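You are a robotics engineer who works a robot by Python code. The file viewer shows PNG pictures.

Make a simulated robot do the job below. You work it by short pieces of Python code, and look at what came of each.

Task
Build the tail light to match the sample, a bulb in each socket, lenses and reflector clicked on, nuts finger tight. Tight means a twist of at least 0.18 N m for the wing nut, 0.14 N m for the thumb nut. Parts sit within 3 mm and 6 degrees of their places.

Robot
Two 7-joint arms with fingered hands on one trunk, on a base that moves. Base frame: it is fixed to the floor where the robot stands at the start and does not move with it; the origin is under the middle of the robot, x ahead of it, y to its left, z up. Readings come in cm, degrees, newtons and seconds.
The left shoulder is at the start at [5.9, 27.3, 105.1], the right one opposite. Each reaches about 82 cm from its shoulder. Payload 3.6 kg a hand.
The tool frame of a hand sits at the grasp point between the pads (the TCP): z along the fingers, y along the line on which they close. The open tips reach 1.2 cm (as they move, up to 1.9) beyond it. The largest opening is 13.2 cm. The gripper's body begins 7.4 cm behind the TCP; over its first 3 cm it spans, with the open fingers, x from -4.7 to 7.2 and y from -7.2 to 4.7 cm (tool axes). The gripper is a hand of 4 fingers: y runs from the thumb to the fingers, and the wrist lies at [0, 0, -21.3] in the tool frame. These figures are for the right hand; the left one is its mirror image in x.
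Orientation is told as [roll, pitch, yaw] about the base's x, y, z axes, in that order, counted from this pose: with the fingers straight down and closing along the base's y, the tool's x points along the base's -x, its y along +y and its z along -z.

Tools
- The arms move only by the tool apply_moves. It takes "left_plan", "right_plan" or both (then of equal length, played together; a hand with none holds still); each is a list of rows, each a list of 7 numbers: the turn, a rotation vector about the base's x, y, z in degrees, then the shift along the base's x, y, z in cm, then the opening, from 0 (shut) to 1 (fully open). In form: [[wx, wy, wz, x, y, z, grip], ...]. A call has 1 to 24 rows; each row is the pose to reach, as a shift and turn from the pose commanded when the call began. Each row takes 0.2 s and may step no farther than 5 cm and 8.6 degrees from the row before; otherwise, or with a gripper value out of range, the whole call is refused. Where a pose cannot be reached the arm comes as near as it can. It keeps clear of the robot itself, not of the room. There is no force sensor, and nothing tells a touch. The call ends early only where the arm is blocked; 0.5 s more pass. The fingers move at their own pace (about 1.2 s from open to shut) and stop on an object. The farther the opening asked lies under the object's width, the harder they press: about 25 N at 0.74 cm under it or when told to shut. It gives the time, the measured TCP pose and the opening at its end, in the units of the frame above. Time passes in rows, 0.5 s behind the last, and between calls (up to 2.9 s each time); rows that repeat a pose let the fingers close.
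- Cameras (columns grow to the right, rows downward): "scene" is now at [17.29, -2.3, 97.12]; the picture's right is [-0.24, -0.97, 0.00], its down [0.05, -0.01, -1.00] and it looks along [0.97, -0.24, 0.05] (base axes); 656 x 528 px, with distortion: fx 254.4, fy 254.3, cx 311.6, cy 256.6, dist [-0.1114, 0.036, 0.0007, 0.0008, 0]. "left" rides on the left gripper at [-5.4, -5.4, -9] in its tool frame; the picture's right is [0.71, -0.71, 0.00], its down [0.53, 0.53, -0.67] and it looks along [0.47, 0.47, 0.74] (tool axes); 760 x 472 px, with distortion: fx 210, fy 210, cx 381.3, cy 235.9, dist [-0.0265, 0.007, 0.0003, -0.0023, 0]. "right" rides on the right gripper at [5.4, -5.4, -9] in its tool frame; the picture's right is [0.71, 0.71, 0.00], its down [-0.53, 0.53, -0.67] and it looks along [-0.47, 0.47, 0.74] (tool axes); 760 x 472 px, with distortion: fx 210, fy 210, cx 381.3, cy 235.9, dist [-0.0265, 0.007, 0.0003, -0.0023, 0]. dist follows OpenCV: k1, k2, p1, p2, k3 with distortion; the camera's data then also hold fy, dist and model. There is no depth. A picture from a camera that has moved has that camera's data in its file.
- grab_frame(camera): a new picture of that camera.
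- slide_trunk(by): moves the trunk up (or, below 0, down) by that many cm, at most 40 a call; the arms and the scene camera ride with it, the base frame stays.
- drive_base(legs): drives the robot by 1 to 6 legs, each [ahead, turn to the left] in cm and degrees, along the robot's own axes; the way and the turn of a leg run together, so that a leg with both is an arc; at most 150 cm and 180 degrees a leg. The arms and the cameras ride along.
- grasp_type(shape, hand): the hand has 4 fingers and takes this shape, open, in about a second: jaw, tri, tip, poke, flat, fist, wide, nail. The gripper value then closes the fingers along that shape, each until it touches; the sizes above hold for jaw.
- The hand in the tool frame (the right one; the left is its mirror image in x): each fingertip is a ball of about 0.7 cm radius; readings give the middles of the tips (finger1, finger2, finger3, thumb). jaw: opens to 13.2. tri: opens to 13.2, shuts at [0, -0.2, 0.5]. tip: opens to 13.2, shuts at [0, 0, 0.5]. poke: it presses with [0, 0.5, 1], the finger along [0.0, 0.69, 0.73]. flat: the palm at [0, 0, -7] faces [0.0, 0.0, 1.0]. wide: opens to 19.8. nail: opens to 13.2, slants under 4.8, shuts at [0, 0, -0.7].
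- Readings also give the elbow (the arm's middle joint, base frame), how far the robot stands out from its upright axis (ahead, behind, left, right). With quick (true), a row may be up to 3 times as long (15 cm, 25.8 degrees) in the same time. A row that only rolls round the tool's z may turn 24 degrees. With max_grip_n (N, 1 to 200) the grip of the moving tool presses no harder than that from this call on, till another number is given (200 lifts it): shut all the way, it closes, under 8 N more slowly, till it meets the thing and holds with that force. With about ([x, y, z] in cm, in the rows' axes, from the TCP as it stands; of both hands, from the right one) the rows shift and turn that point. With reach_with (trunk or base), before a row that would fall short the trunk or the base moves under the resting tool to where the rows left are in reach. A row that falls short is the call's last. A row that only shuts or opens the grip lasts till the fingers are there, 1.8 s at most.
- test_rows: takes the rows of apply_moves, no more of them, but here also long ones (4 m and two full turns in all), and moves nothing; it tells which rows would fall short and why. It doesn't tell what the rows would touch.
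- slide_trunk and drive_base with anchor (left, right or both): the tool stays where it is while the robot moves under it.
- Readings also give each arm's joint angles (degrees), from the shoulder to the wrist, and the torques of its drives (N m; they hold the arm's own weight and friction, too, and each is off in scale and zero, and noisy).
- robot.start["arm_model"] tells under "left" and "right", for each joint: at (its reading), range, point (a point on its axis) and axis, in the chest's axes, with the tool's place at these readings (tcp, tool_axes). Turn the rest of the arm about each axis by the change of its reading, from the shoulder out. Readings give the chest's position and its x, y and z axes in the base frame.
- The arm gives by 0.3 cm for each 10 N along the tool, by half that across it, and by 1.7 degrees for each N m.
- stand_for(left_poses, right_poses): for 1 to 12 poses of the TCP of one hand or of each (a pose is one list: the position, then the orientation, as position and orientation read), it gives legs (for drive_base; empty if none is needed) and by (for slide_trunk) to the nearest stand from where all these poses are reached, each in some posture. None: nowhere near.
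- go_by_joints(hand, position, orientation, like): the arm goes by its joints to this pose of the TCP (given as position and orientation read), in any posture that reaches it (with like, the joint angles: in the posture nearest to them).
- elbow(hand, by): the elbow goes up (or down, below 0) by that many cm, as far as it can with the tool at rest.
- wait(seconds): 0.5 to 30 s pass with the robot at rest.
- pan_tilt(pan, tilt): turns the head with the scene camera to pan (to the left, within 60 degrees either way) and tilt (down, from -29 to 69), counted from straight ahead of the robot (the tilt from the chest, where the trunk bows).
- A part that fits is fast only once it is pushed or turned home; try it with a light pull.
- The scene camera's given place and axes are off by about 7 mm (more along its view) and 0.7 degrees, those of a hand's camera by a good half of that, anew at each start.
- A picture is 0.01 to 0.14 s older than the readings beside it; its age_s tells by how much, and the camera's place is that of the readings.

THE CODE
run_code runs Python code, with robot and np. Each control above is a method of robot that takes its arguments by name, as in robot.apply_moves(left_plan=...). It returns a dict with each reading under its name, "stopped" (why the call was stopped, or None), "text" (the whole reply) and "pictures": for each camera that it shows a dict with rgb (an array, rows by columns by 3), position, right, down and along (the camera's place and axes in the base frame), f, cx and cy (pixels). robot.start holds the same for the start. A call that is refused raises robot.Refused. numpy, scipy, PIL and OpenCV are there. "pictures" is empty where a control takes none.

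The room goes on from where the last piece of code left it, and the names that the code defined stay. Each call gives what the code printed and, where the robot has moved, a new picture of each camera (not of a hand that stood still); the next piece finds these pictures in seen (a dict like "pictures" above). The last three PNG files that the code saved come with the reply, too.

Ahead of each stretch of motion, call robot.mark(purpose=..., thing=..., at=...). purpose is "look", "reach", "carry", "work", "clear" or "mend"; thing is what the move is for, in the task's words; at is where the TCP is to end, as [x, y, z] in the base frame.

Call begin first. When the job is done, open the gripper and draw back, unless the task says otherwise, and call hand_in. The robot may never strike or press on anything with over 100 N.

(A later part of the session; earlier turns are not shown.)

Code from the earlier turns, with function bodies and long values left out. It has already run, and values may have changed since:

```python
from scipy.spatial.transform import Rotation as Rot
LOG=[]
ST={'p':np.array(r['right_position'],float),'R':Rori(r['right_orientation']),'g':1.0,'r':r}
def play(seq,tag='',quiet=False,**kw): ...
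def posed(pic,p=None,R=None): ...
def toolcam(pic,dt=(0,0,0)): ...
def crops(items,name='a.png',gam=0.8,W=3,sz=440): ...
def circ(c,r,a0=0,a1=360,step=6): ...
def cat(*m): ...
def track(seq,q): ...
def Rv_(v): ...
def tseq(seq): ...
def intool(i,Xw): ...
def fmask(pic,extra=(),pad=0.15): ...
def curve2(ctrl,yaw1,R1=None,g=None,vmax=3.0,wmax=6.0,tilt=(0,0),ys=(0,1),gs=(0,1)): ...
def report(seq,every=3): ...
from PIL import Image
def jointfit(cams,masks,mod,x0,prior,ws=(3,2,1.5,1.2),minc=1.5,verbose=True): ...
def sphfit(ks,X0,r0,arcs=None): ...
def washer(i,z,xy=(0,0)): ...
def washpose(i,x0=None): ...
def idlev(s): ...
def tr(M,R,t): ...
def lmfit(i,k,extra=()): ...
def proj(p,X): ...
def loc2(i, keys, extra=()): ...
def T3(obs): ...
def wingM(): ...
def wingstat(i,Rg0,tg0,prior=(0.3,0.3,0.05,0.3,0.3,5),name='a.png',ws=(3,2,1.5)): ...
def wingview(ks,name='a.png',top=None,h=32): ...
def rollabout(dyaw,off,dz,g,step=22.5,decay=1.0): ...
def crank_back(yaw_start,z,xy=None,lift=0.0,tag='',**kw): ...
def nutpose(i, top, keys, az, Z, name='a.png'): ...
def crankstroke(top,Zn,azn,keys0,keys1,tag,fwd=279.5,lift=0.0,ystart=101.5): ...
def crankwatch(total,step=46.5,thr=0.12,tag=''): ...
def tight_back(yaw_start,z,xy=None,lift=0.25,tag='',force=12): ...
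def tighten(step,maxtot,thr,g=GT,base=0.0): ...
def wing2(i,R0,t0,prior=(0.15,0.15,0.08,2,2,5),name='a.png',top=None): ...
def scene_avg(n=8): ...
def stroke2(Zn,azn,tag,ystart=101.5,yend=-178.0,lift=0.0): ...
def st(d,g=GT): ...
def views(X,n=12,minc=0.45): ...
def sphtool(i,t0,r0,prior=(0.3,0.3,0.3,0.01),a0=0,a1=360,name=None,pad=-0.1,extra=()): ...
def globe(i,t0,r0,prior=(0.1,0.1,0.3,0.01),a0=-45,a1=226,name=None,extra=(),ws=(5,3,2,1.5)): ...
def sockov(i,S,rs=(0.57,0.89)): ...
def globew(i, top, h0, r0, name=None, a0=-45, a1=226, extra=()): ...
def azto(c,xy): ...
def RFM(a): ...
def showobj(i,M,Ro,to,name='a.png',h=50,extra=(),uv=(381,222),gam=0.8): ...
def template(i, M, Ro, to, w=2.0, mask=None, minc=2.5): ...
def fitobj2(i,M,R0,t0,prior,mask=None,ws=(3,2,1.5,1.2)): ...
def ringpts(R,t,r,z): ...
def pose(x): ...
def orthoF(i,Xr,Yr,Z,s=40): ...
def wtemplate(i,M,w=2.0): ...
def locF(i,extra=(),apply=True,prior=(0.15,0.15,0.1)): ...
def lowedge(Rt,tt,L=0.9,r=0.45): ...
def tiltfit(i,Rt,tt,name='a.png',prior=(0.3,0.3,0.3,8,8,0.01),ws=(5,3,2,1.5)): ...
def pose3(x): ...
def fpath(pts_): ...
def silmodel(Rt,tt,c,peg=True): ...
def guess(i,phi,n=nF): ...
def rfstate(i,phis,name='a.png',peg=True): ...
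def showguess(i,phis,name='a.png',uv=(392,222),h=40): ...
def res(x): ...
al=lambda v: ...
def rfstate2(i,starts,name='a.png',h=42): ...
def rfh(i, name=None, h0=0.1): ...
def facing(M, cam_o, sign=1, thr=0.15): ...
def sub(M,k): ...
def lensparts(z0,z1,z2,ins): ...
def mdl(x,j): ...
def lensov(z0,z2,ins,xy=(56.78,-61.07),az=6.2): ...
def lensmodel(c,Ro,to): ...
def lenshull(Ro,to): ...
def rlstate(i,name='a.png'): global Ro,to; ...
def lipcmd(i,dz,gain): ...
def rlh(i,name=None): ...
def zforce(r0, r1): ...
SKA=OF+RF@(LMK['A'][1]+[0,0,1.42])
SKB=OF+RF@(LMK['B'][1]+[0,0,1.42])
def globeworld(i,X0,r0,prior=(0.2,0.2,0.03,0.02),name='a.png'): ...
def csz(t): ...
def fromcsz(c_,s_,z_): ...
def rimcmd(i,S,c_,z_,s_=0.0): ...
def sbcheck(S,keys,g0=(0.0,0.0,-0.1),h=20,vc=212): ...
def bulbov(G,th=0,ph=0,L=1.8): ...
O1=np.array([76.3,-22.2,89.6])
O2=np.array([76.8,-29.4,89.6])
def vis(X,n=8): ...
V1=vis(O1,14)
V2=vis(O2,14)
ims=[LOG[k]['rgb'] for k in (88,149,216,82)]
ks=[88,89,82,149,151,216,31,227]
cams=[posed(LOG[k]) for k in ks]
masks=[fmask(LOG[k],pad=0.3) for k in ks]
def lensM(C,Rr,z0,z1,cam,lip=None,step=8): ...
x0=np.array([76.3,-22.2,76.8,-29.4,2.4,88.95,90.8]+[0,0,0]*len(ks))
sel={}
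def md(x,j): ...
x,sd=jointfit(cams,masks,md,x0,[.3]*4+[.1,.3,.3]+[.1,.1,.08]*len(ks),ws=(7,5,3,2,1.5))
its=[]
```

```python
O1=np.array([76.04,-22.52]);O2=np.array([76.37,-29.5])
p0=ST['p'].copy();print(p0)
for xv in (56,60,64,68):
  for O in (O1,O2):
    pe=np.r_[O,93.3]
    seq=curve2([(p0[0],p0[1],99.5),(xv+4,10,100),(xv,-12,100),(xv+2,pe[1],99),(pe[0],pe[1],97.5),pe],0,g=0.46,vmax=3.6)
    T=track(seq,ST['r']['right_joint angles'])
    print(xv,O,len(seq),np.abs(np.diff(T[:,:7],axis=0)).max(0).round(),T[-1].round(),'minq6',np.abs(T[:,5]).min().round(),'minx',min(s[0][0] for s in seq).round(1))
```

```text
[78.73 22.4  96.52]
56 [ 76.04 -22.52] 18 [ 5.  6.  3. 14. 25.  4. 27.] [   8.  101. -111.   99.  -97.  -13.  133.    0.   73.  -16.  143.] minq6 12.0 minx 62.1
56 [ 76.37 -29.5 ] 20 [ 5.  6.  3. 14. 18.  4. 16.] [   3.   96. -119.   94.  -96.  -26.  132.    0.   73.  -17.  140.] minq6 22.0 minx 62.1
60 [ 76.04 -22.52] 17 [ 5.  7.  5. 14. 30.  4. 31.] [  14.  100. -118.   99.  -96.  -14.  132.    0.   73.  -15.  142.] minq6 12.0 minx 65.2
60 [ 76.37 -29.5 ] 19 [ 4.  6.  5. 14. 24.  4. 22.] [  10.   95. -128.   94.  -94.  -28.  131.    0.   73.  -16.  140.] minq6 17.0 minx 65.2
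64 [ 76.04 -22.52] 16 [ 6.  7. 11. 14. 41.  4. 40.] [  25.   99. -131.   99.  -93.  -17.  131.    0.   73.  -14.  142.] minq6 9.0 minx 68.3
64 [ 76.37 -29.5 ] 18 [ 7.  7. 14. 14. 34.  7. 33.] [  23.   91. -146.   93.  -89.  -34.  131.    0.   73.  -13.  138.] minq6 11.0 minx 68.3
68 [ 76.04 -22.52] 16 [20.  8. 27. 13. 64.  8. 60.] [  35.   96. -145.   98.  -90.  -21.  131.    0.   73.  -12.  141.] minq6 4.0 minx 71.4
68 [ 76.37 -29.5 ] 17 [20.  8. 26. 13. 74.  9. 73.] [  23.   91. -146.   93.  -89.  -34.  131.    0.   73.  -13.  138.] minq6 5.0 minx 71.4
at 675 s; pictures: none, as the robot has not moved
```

```python
def smoothq(seq,lim=17):
    for it in range(3):
        T=track(seq,ST['r']['right_joint angles']);q=np.vstack([ST['r']['right_joint angles'],T[:,:7]]);st=np.abs(np.diff(q,axis=0)).max(1)
        if st.max()<=lim*1.05: break
        P=[(ST['p'],ST['R'],ST['g'])]+list(seq);w=np.maximum(st/lim,1.0);w=np.maximum(w,np.convolve(np.r_[w[0],w,w[-1]],[.25,.5,.25],'valid'));cum=np.r_[0,np.cumsum(w)];n=int(np.ceil(cum[-1]))
        out=[]
        for t in np.linspace(0,cum[-1],n+1)[1:]:
            u=np.interp(t,cum,np.arange(len(P)));k=min(int(u),len(P)-2);f=u-k
            dR=Rot.from_matrix(P[k+1][1]@P[k][1].T).as_rotvec(degrees=True)
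            out.append((P[k][0]*(1-f)+P[k+1][0]*f,Rv_(dR*f)@P[k][1],P[k][2]*(1-f)+P[k+1][2]*f))
        seq=out
    return seq
p0=ST['p'].copy();pe=np.r_[O1,93.0]
seq=curve2([(p0[0],p0[1],99.5),(60,10,100),(56,-12,100),(58,pe[1]-3,99),(pe[0],pe[1]-1,97.5),pe],0,g=0.46,vmax=3.8,gs=(0.1,0.4))
seq=smoothq(seq);report(seq);print(np.array([s[0] for s in seq]).round(1))
if tseq(seq) is True:
    robot.mark(purpose='reach',thing='first orange lens',at=[76.04,-22.52,90.6])
    play(seq,'o1_hover')
```

```text
rows 20 test True maxstep [ 5.  6.  3. 14. 17.  4. 17.] wall [43.3 47.1] ikerr 0.01
[[  49.   76.  -90.   60.  111.  -51.  -65.    0.   69.   -0.  136.]
 [  51.   91.  -96.   95.   94.  -42.  -40.    0.   72.   -6.  142.]
 [  47.  100. -101.  118.   72.  -36.  -17.    0.   72.  -10.  145.]
 [  37.  107. -105.  132.   43.  -31.    5.    0.   72.  -14.  147.]
 [  23.  110. -113.  133.    1.  -23.   35.    0.   72.  -16.  148.]
 [  14.  108. -117.  120.  -48.  -16.   79.    0.   72.  -16.  147.]
 [   8.  103. -112.  102.  -92.  -13.  127.    0.   73.  -16.  144.]
 [   8.  100. -112.   99.  -96.  -13.  132.    0.   73.  -16.  142.]]
[[ 77.7  21.6  97.5]
 [ 75.2  19.4  98.3]
 [ 72.9  16.8  98.7]
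 [ 70.7  14.1  99. ]
 [ 68.7  11.2  99.2]
 [ 67.    8.2  99.4]
 [ 65.4   5.1  99.4]
 [ 64.1   1.8  99.5]
 [ 63.1  -1.5  99.5]
 [ 62.4  -4.9  99.4]
 [ 62.1  -8.4  99.3]
 [ 62.3 -11.9  99.1]
 [ 63.2 -15.2  98.8]
 [ 64.6 -18.   98.3]
 [ 66.6 -20.3  97.8]
 [ 68.8 -21.8  97.2]
 [ 71.1 -22.5  96.5]
 [ 73.3 -22.8  95.5]
 [ 75.3 -22.8  94.3]
 [ 76.  -22.5  93. ]]
t 679.4 stop None pos [76.14, -22.5, 93.21] ori [0.0, 0.1, 51.2] open 5.97 jaw
   q [13.5, 100.4, -117.5, 99.2, -96.8, -14.2, 133.2] tau [-0.66, 13.42, -1.28, -0.14, 0.07, 0.06, -0.06] elb [72.6, -15.29, 142.24] chest [13.28, -16.33, 139.23]
   err [0.1  0.02 0.21] [-0.08  0.06 -0.  ] pic 249
at 679 s; pictures: scene, right
```

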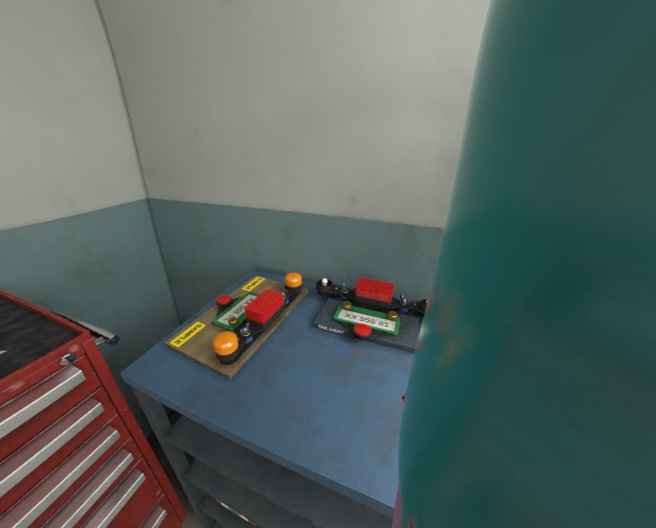

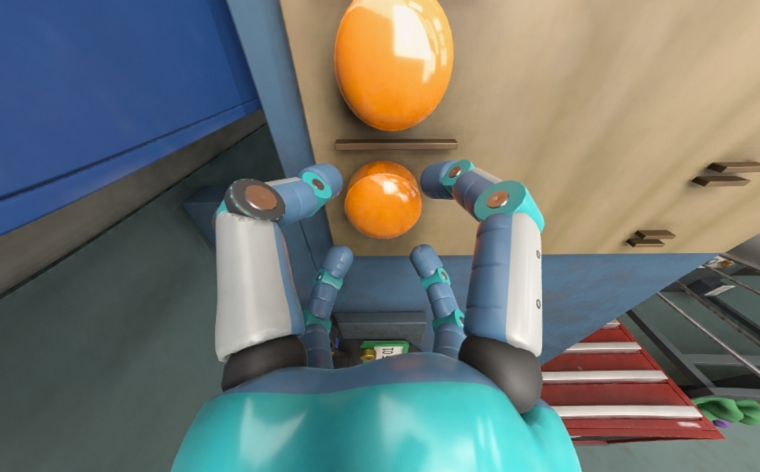

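```python
def lensfit(i,t0,prior=(0.2,0.2,0.1,0.5,0.5,0.02,0.03),rv0=(0,0),name='a.png',ws=(5,3,2,1.5),Rr=2.41,H=1.69,extra=()):
    # t0: middle of the wall's lower edge, tool frame; returns it and the tilt
    c=toolcam(LOG[i]);m=fmask(LOG[i],pad=0.1)
    M=circ((0,0,0),Rr,0,360,5);fb=facing(M,c['position']-np.array(t0),1,0.2)
    def md(x,j):
        R_=Rv_([x[3],x[4],0])
        return tr(cat(circ((0,0,-x[6]),x[5],0,360,5),sub(circ((0,0,0),x[5],0,360,5),fb)),R_,x[:3])
    x,sd=jointfit([c],[m],md,np.r_[t0,rv0,Rr,H],prior,ws=ws)
    print('  lens foot in tool',x[:3].round(3),'csz',csz(x[:3]).round(3),'tilt',x[3:5].round(2),'R,H',x[5:].round(3),'sd',sd.round(3))
    P=proj(c,md(x,0)[0]);mm=(P.max(0)+P.min(0))/2
    if name: crops([(LOG[i],mm,62),(LOG[i],mm,62,[P]+[proj(c,e) for e in extra])],name,W=2,sz=760,gam=0.8)
    return x
i=249
x=lensfit(i,intool(i,np.r_[O1,89.08]),prior=(0.3,0.3,0.1,0.3,0.3,0.02,0.05))
print(LOG[i]['ep']+LOG[i]['eR']@x[:3],LOG[i]['ep']-LOG[i]['cp0'])
```

```text
mad/inl/n [(0.19, 0.78, 89)]
  lens foot in tool [0.11 0.06 3.88] csz [0.04 0.12 3.88] tilt [-0.46  0.05] R,H [2.42 1.66] sd [0.04 0.04 0.1  0.41 0.25 0.02 0.04]
[ 75.99 -22.5   89.12] [ 0.07  0.07 -0.01]
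at 679 s; pictures: a.png
```

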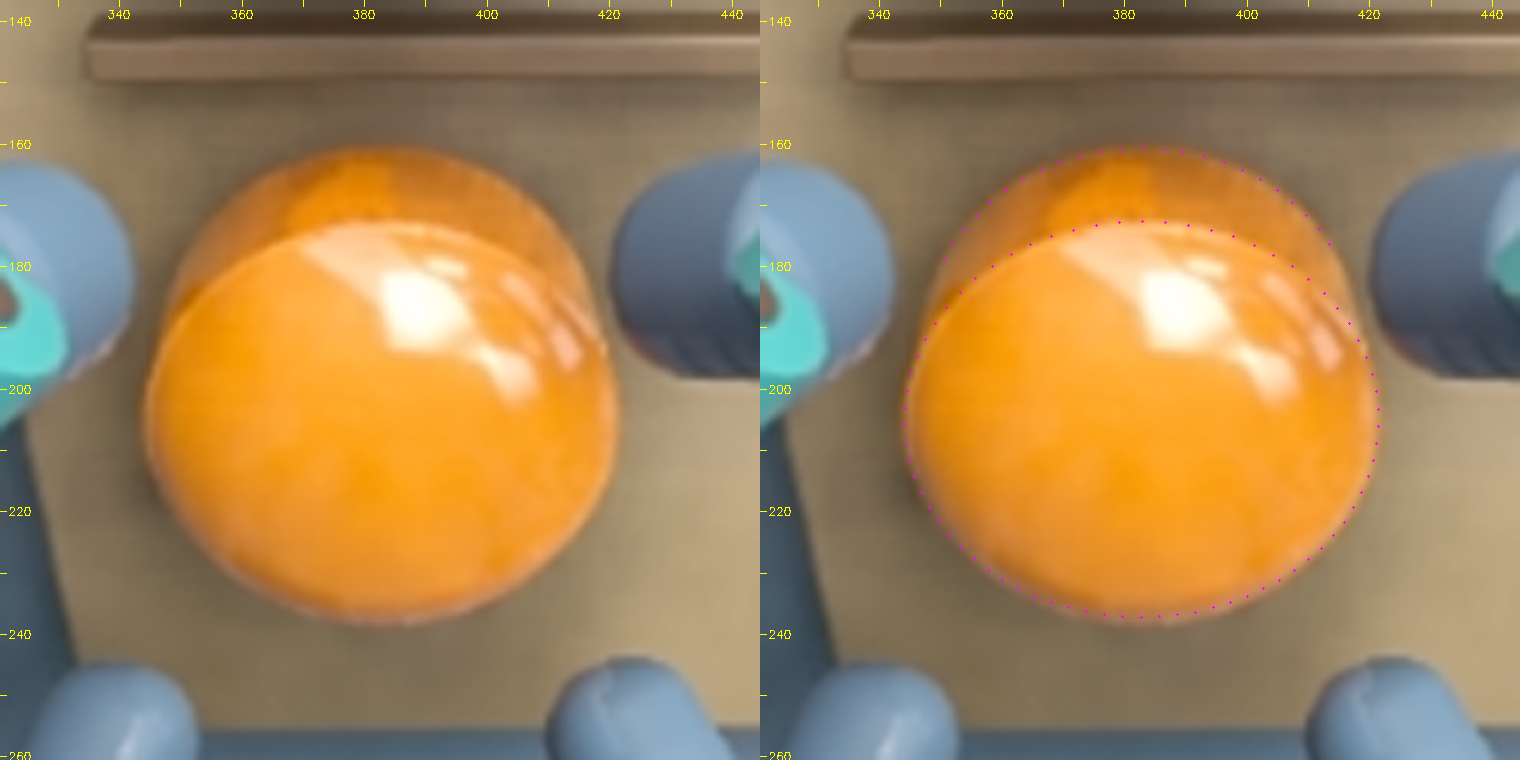

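```python
p0=ST['p'].copy();R=ST['R'].copy()
d=R@fromcsz(0.0,0.08,2.4);p1=p0+d;print(p1)
play([(p0+d*[a,a,b],R,g_) for a,b,g_ in [(0.6,0.2,.46),(1,0.55,.46),(1,0.85,.43),(1,1,.43)]]+[(p1,R,0.43),(p1,R,0.0),(p1,R,0.0),(p1,R,0.0)],'o1_grip',max_grip_n=5)
i=len(LOG)-1;print(ST['r']['right_fingertips'])
x=lensfit(i,(0,0,1.5))
```

```text
[ 75.96 -22.53  90.6 ]
t 681.6 stop None pos [75.97, -22.67, 90.96] ori [-0.1, 0.0, 51.2] open 4.39 jaw
   q [12.0, 96.2, -116.7, 95.8, -92.9, -15.0, 130.8] tau [-0.91, 12.75, -1.6, -0.65, 0.04, -0.02, -0.02] elb [73.04, -15.24, 140.24] chest [13.28, -16.32, 139.23]
   err [ 0.01 -0.14  0.36] [-0.06 -0.08 -0.  ] pic 250
[[2.83, -0.08, 0.55], [0.01, 2.66, 0.53], [-2.82, 0.01, 0.48], [0.03, -2.97, 0.54]]
  mad/inl/n [(0.12, 0.92, 50)]
  lens foot in tool [ 0.03 -0.07  1.56] csz [ 0.07 -0.02  1.56] tilt [-0.96 -0.5 ] R,H [2.41 1.67] sd [0.04 0.04 0.08 0.37 0.44 0.02 0.03]
at 682 s; pictures: scene, right, a.png
```

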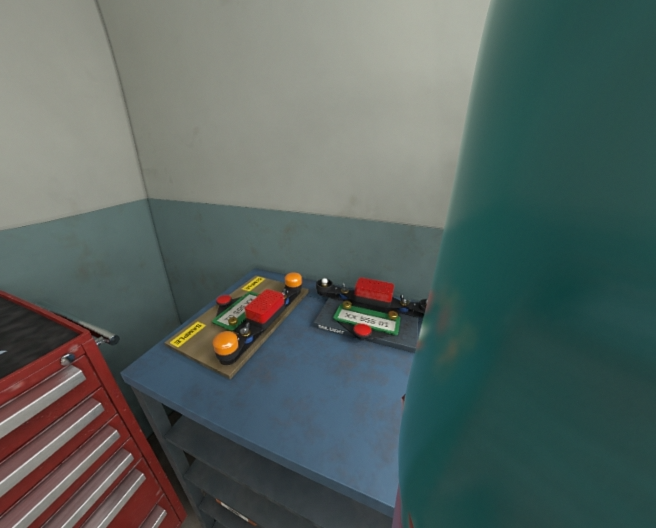

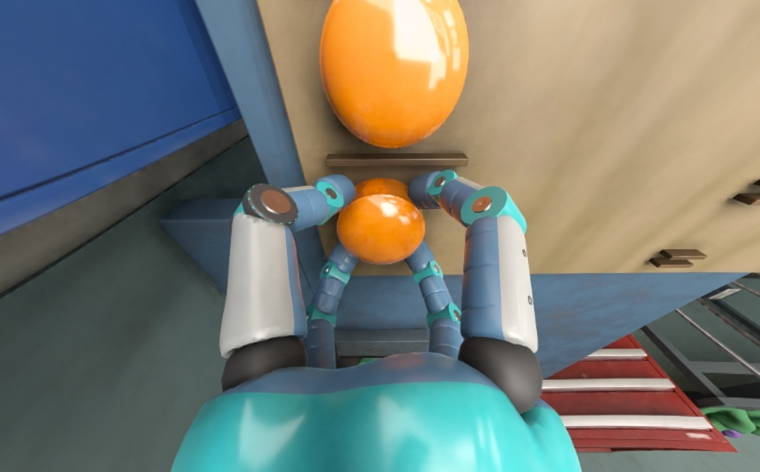

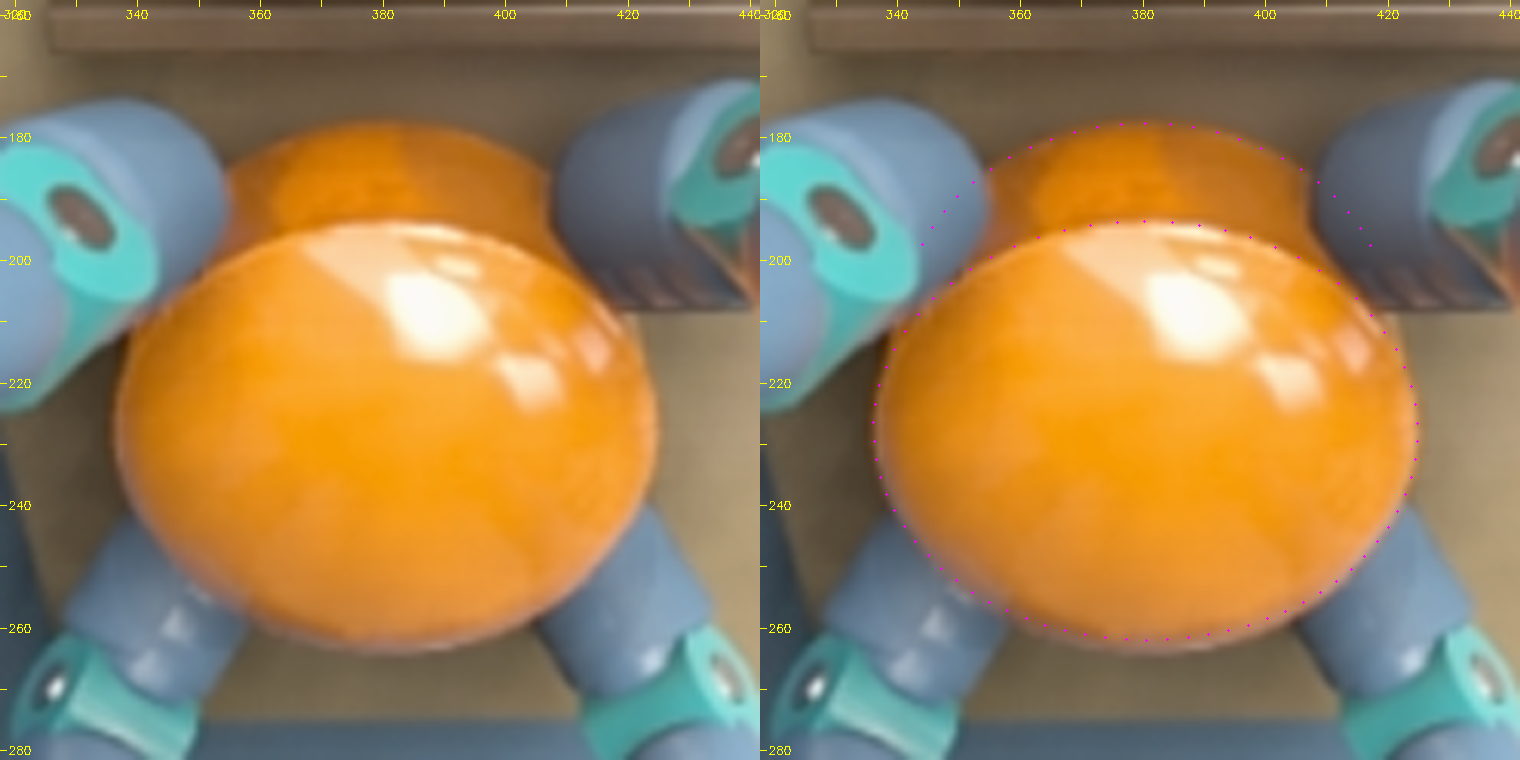

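```python
p0=ST['p'].copy();R=ST['R'].copy()
RIMA=SKA+[0,0,0.2];RIMB=SKB+[0,0,0.2]
pe=np.array([SKB[0],SKB[1],96.9])
seq=curve2([(p0[0],p0[1],96.5),(p0[0]-6,p0[1]-2,99),(56,-24,100),(54,-6,100.5),(62,16,100.5),(pe[0]-1,pe[1],100.5),(pe[0],pe[1],99),pe],0,vmax=3.8)
seq=[(p0+[0,0,0.5],R,0.0)]+seq+[(np.array([SKB[0],SKB[1],z]),R,0.0) for z in (96.1,95.7)]
seq=smoothq(seq,19);report(seq);print(np.array([s[0] for s in seq]).round(1))
if tseq(seq) is True:
    robot.mark(purpose='carry',thing='first orange lens',at=[78.7,22.35,94.25])
    play(seq,'o1_over')
    i=len(LOG)-1;print(ST['r']['right_fingertips'])
    x=lensfit(i,(0.03,-0.07,1.6),prior=(0.2,0.2,0.2,2,2,0.005,0.01),H=1.67)
```

```text
rows 22 test True maxstep [ 4.  6.  4. 15. 19.  4. 19.] wall [44.4 48.2] ikerr 0.01
[[  12.   96. -117.   96.  -92.  -15.  130.    0.   73.  -15.  140.]
 [  15.  107. -118.  115.  -62.  -14.   94.    0.   72.  -16.  146.]
 [  24.  112. -117.  132.   -6.  -21.   40.    0.   72.  -16.  148.]
 [  35.  109. -105.  134.   40.  -31.    7.    0.   72.  -14.  147.]
 [  46.  101.  -99.  121.   71.  -38.  -15.    0.   72.  -11.  145.]
 [  52.   91.  -95.   97.   93.  -44.  -38.    0.   72.   -6.  142.]
 [  51.   76.  -90.   60.  111.  -52.  -66.    0.   69.   -0.  136.]
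 [  48.   71.  -89.   51.  114.  -52.  -71.    0.   68.    1.  134.]]
[[ 76.  -22.5  91.1]
 [ 75.7 -22.6  92.4]
 [ 73.5 -22.8  95. ]
 [ 71.  -22.3  96.5]
 [ 68.6 -21.3  97.5]
 [ 66.2 -19.5  98.3]
 [ 64.2 -16.9  99. ]
 [ 62.7 -13.6  99.4]
 [ 62.  -10.   99.7]
 [ 61.9  -6.2  99.9]
 [ 62.4  -2.5 100. ]
 [ 63.2   1.2 100.1]
 [ 64.4   4.7 100.1]
 [ 65.9   8.1 100.1]
 [ 67.8  11.4 100.1]
 [ 69.9  14.5  99.9]
 [ 72.3  17.4  99.7]
 [ 75.   19.9  99.3]
 [ 77.9  22.   98.4]
 [ 78.7  22.4  96.9]
 [ 78.7  22.4  96.1]
 [ 78.7  22.4  95.7]]
t 686.5 stop None pos [78.7, 22.34, 95.84] ori [-0.1, 0.0, 51.2] open 4.43 jaw
   q [47.2, 71.9, -86.5, 52.2, 111.7, -53.1, -69.6] tau [9.0, 11.14, 3.29, -1.23, -0.08, -0.02, 0.01] elb [68.64, 0.54, 133.73] chest [13.24, -16.26, 139.12]
   err [-0.   -0.01  0.14] [-0.06 -0.08 -0.  ] pic 251
[[2.83, -0.08, 0.55], [0.01, 2.66, 0.53], [-2.72, -0.01, 0.53], [-0.01, -2.79, 0.46]]
  mad/inl/n [(0.12, 0.96, 49)]
  lens foot in tool [ 0.01 -0.1   1.6 ] csz [ 0.07 -0.06  1.6 ] tilt [-0.22 -0.72] R,H [2.41 1.72] sd [0.02 0.02 0.05 0.43 0.41 0.01 0.02]
at 686 s; pictures: scene, right, a.png
```

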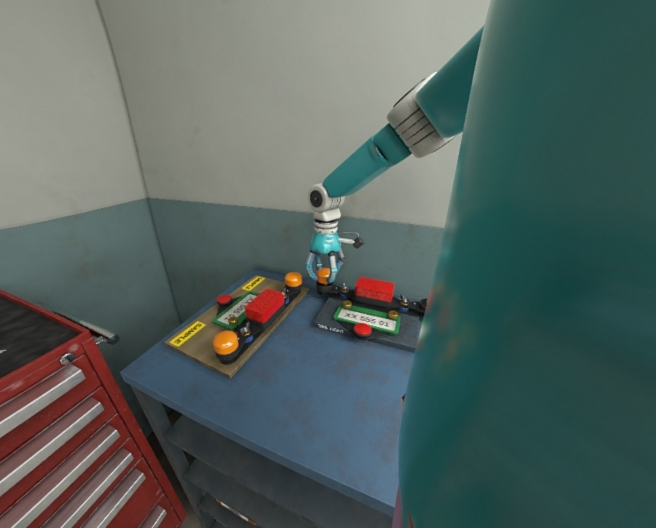

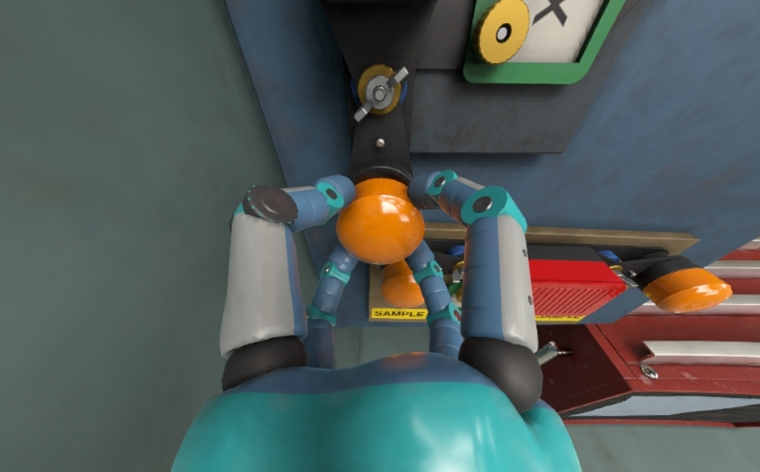

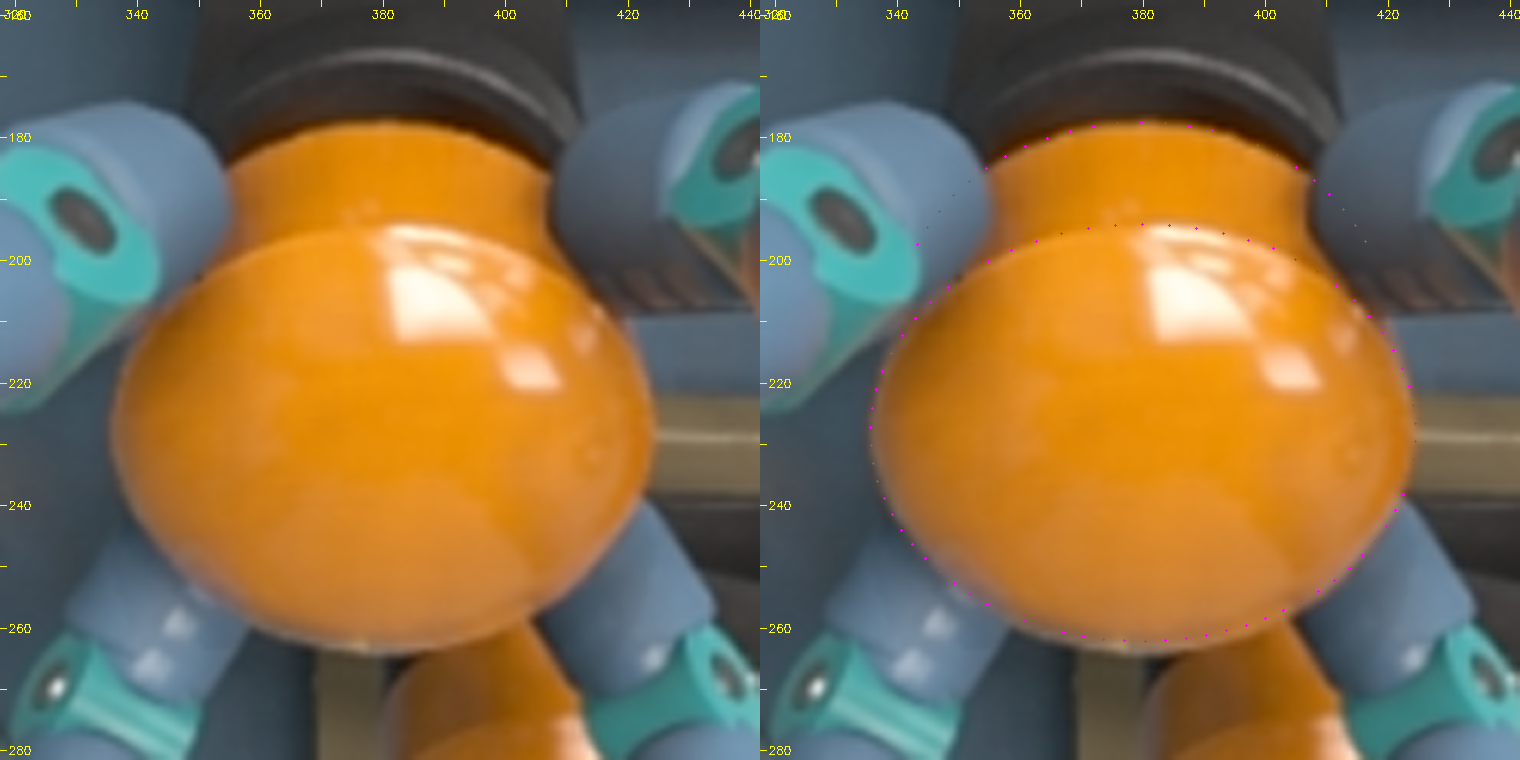

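```python
LH=np.vstack([circ(np.array([0,-0.08,z]),r_,0,360,15)[0] for z,r_ in [(-0.6,1.5),(-0.15,2.55),(1.65,2.55),(2.2,2.15)]])
def cupcheck(RIM,keys,t0=(0.01,-0.1,1.6),hh=36):
    i=len(LOG)-1;print(ST['r']['right_fingertips'])
    x=lensfit(i,t0,prior=(0.2,0.2,0.2,2,2,0.005,0.01),H=1.70,name=None)
    hull=np.vstack([circ(x[:3]+[0,0,z],r_,0,360,15)[0] for z,r_ in [(-2.2,1.5),(-1.75,2.55),(0.05,2.55),(0.6,2.15)]])
    loc2(i,keys,extra=[hull]);t=intool(i,RIM);print('  rim csz',csz(t).round(3),' rim-foot',csz(t-x[:3]).round(3))
    c=toolcam(LOG[i]);ov=np.vstack([circ(t,r_,0,360,4)[0] for r_ in (2.09,2.38)])
    foot=tr(circ((0,0,0),2.41,0,360,4),Rv_([x[3],x[4],0]),x[:3])[0]
    crops([(LOG[i],(381,178),hh),(LOG[i],(381,178),hh,[proj(c,ov),proj(c,foot)])],'a.png',W=2,sz=760,gam=0.65)
    return i,x,t
i,x,t=cupcheck(RIMB,['B','N1','N2'])
```

```text
[[2.83, -0.08, 0.55], [0.01, 2.66, 0.53], [-2.72, -0.01, 0.53], [-0.01, -2.79, 0.46]]
  mad/inl/n [(0.11, 0.98, 49)]
  lens foot in tool [ 0.02 -0.1   1.57] csz [ 0.09 -0.06  1.57] tilt [-0.16 -0.63] R,H [2.41 1.71] sd [0.02 0.02 0.04 0.42 0.4  0.01 0.02]
 pic 251 o1_over [-0.06 -0.    0.01 -0.02  0.03 -0.04] sd [0.02 0.02 0.03] 53 mad 0.23
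  loc2 shift [-0.02  0.06 -0.11] sd [0.01 0.01 0.02] ep-cmd [-0.05  0.09 -0.13]
  rim csz [ 0.09 -0.04  2.9 ]  rim-foot [0.01 0.02 1.33]
at 686 s; pictures: a.png
```

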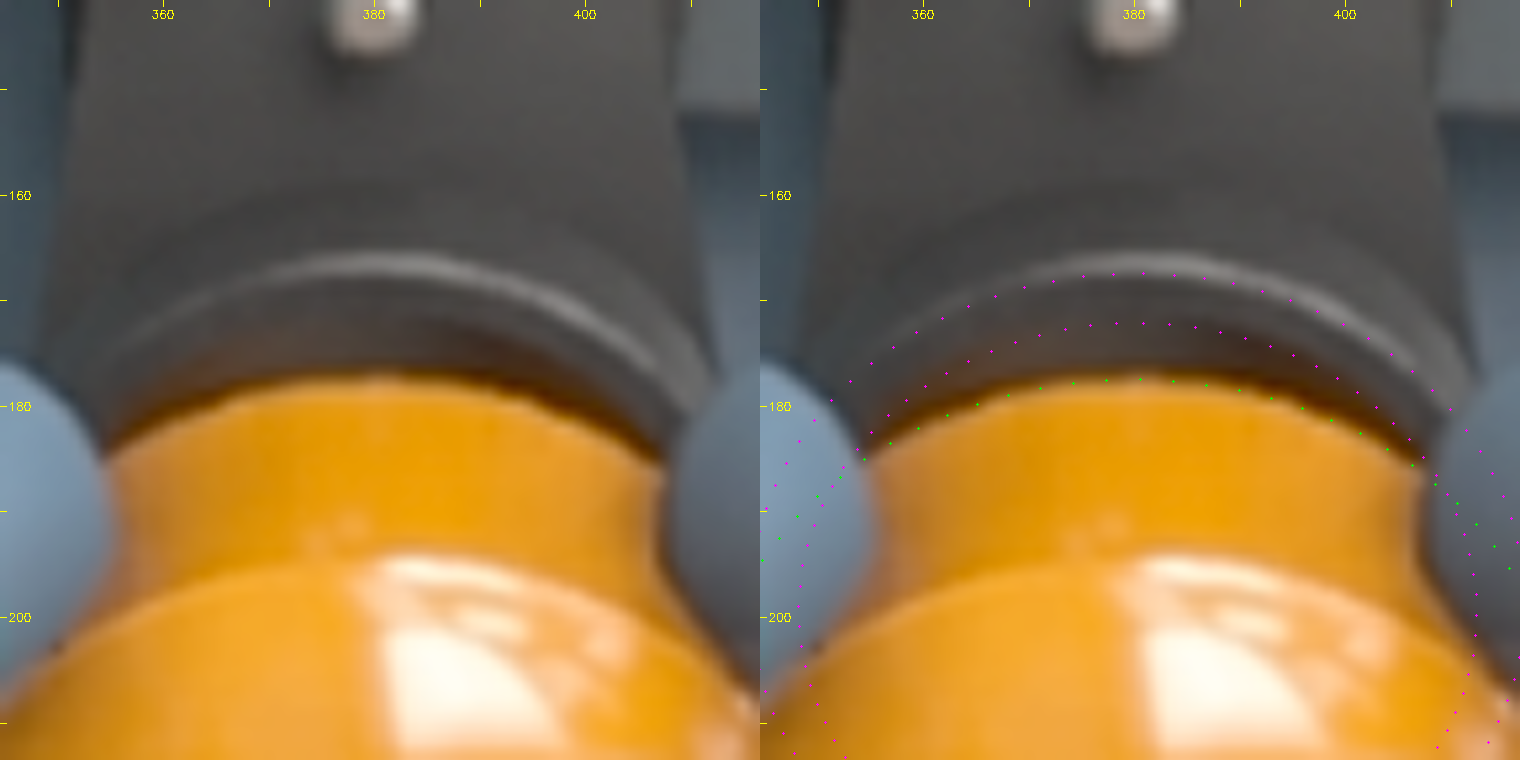

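```python
p0=ST['p'].copy();R=ST['R'].copy()
play([(p0+[0,0,-dz],R,0.0) for dz in (0.25,0.5,0.62)],'o1_near')
i,x,t=cupcheck(RIMB,['B','N1','N2'])
```

```text
t 688.0 stop None pos [78.73, 22.28, 95.39] ori [-0.1, 0.1, 51.2] open 4.41 jaw
   q [46.6, 71.0, -86.1, 51.0, 111.9, -52.9, -70.3] tau [9.04, 10.88, 2.92, -1.27, -0.09, 0.01, 0.02] elb [68.33, 0.88, 133.37] chest [13.24, -16.23, 139.12]
   err [ 0.03 -0.07  0.31] [-0.14 -0.02  0.  ] pic 252
[[2.83, -0.08, 0.55], [0.01, 2.66, 0.53], [-2.72, -0.01, 0.53], [-0.01, -2.79, 0.46]]
  mad/inl/n [(0.13, 0.91, 46)]
  lens foot in tool [ 0.03 -0.14  1.57] csz [ 0.11 -0.08  1.57] tilt [ 1.4  -0.16] R,H [2.41 1.63] sd [0.03 0.02 0.04 0.41 0.5  0.01 0.03]
 pic 252 o1_near [-0.04 -0.03 -0.03  0.01 -0.01 -0.03] sd [0.02 0.02 0.03] 54 mad 0.21
  loc2 shift [-0.03  0.09 -0.14] sd [0.01 0.   0.02] ep-cmd [-0.03  0.05 -0.11]
  rim csz [ 0.05 -0.03  2.29]  rim-foot [-0.06  0.05  0.73]
at 688 s; pictures: scene, right, a.png
```

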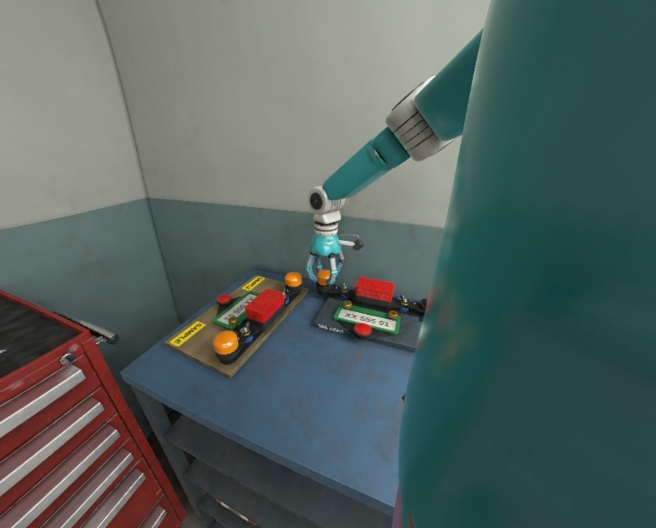

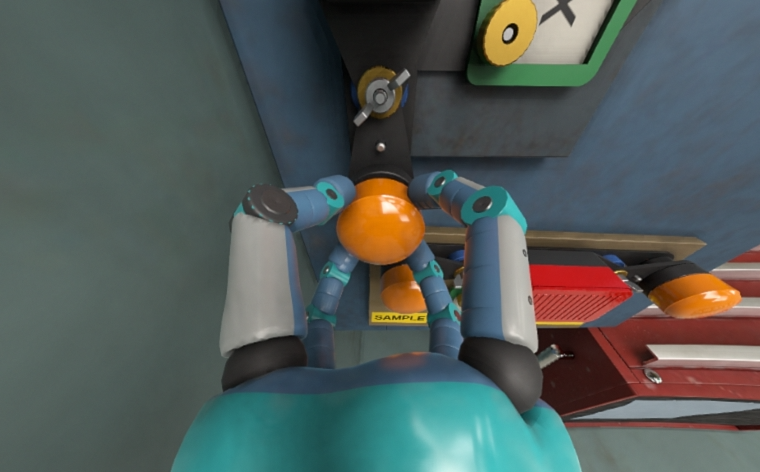

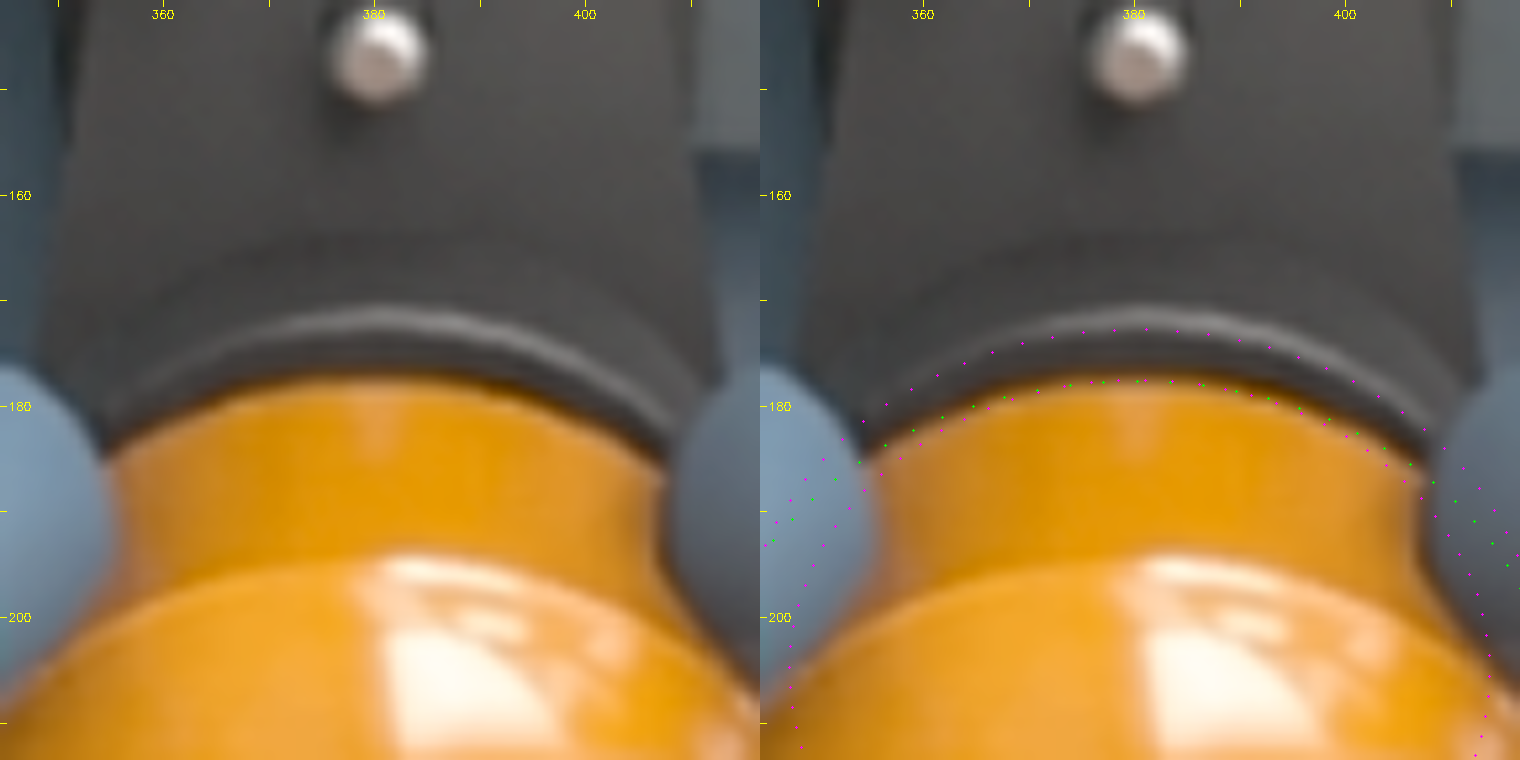

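```python
p0=ST['p'].copy();R=ST['R'].copy()
sh=R@fromcsz(-0.02,0.03,0)
play([(p0+sh+[0,0,-dz],R,0.0) for dz in (0.12,0.25,0.4,0.55)],'o1_in')
i,x,t=cupcheck(RIMB,['B','N1','N2'])
print(zforce(LOG[i-1]['r'],LOG[i]['r']))
```

```text
t 689.0 stop None pos [78.61, 22.32, 94.98] ori [-0.1, 0.0, 51.2] open 4.34 jaw
   q [46.2, 70.4, -86.0, 50.2, 111.9, -52.7, -70.6] tau [8.67, 10.27, 2.85, -1.56, -0.01, -0.17, -0.01] elb [68.16, 0.5, 133.11] chest [13.23, -16.24, 139.12]
   err [-0.06 -0.05  0.45] [-0.06 -0.08 -0.  ] pic 253
[[2.72, -0.02, 0.35], [-0.02, 2.63, 0.45], [-2.57, 0.01, 0.54], [0.0, -2.69, 0.36]]
  mad/inl/n [(0.12, 0.89, 46)]
  lens foot in tool [-0.02 -0.1   1.64] csz [ 0.06 -0.09  1.64] tilt [ 1.69 -0.76] R,H [2.41 1.7 ] sd [0.02 0.02 0.03 0.47 0.49 0.01 0.01]
 pic 253 o1_in [ 0.02  0.01  0.02 -0.04  0.04  0.03] sd [0.02 0.02 0.03] 52 mad 0.24
  loc2 shift [0.03 0.01 0.  ] sd [0.02 0.01 0.04] ep-cmd [0.01 0.03 0.17]
  rim csz [ 0.04 -0.01  2.02]  rim-foot [-0.01  0.08  0.39]
[-0.4 -0.7  0.3]
at 689 s; pictures: scene, right, a.png
```

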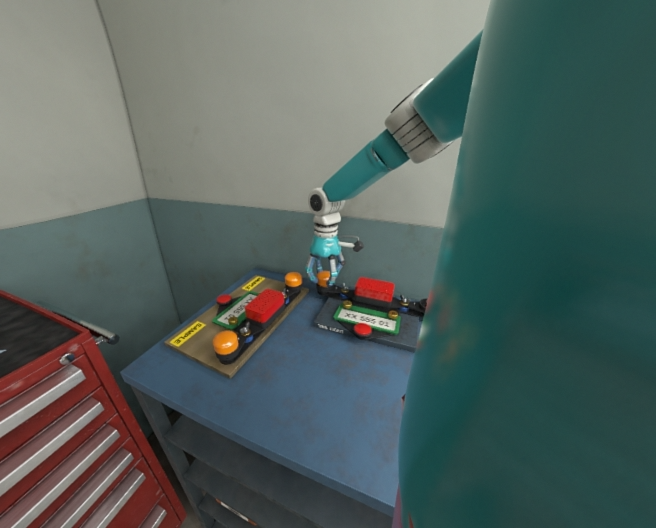

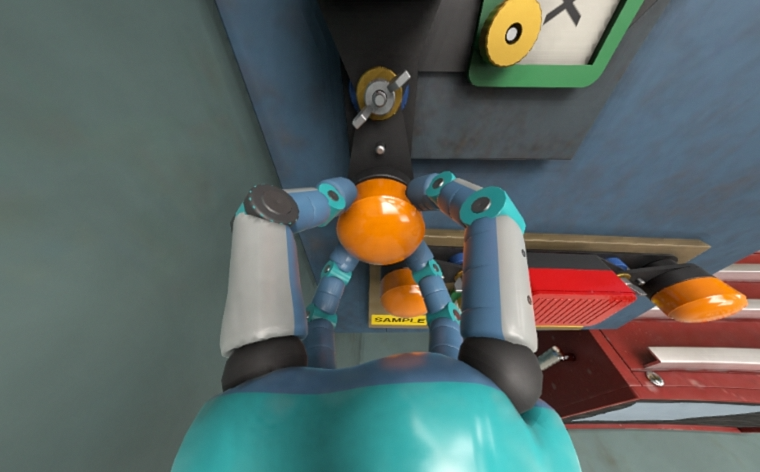

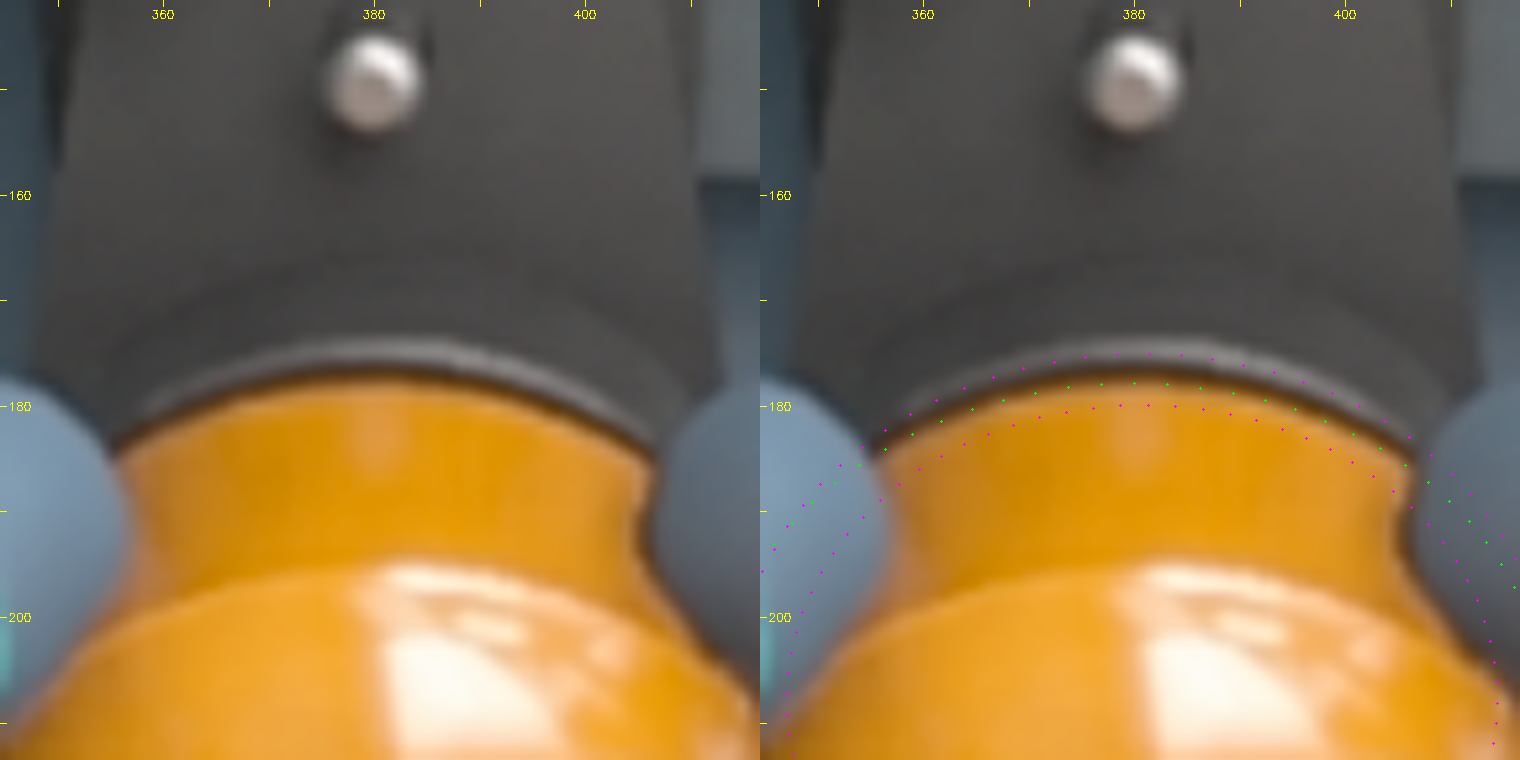

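```python
p0=ST['p'].copy();R=ST['R'].copy()
robot.mark(purpose='work',thing='first orange lens',at=[float(p0[0]),float(p0[1]),93.8])
play([(p0+[0,0,-dz],R,0.0) for dz in (0.12,0.25,0.38,0.5)],'o1_press')
i,x,t=cupcheck(RIMB,['B','N1','N2'])
print(zforce(LOG[252]['r'],LOG[i]['r']))
```

```text
t 690.0 stop None pos [78.69, 22.24, 94.59] ori [0.0, 0.0, 51.1] open 4.32 jaw
   q [45.8, 69.7, -85.7, 49.1, 112.1, -52.6, -71.1] tau [7.66, 10.06, 2.33, -0.85, -0.06, -0.15, 0.02] elb [68.11, 0.98, 132.61] chest [13.2, -16.27, 139.12]
   err [ 0.02 -0.13  0.56] [ 0.   0.  -0.1] pic 254
[[2.72, -0.02, 0.35], [-0.04, 2.49, 0.51], [-2.57, 0.01, 0.54], [-0.05, -2.68, 0.56]]
  mad/inl/n [(0.17, 0.94, 49)]
  lens foot in tool [-0.06  0.01  1.74] csz [-0.05 -0.03  1.74] tilt [-2.88 -2.29] R,H [2.41 1.99] sd [0.04 0.03 0.08 0.5  0.57 0.01 0.04]
 pic 254 o1_press [-0.04  0.02  0.04 -0.02  0.04  0.02] sd [0.02 0.02 0.03] 52 mad 0.24
  loc2 shift [0.07 0.05 0.1 ] sd [0.02 0.01 0.05] ep-cmd [0.05 0.07 0.31]
  rim csz [0.08 0.03 1.67]  rim-foot [ 0.13  0.06 -0.07]
[-0.4 -0.7 -2.6]
at 691 s; pictures: scene, right, a.png
```

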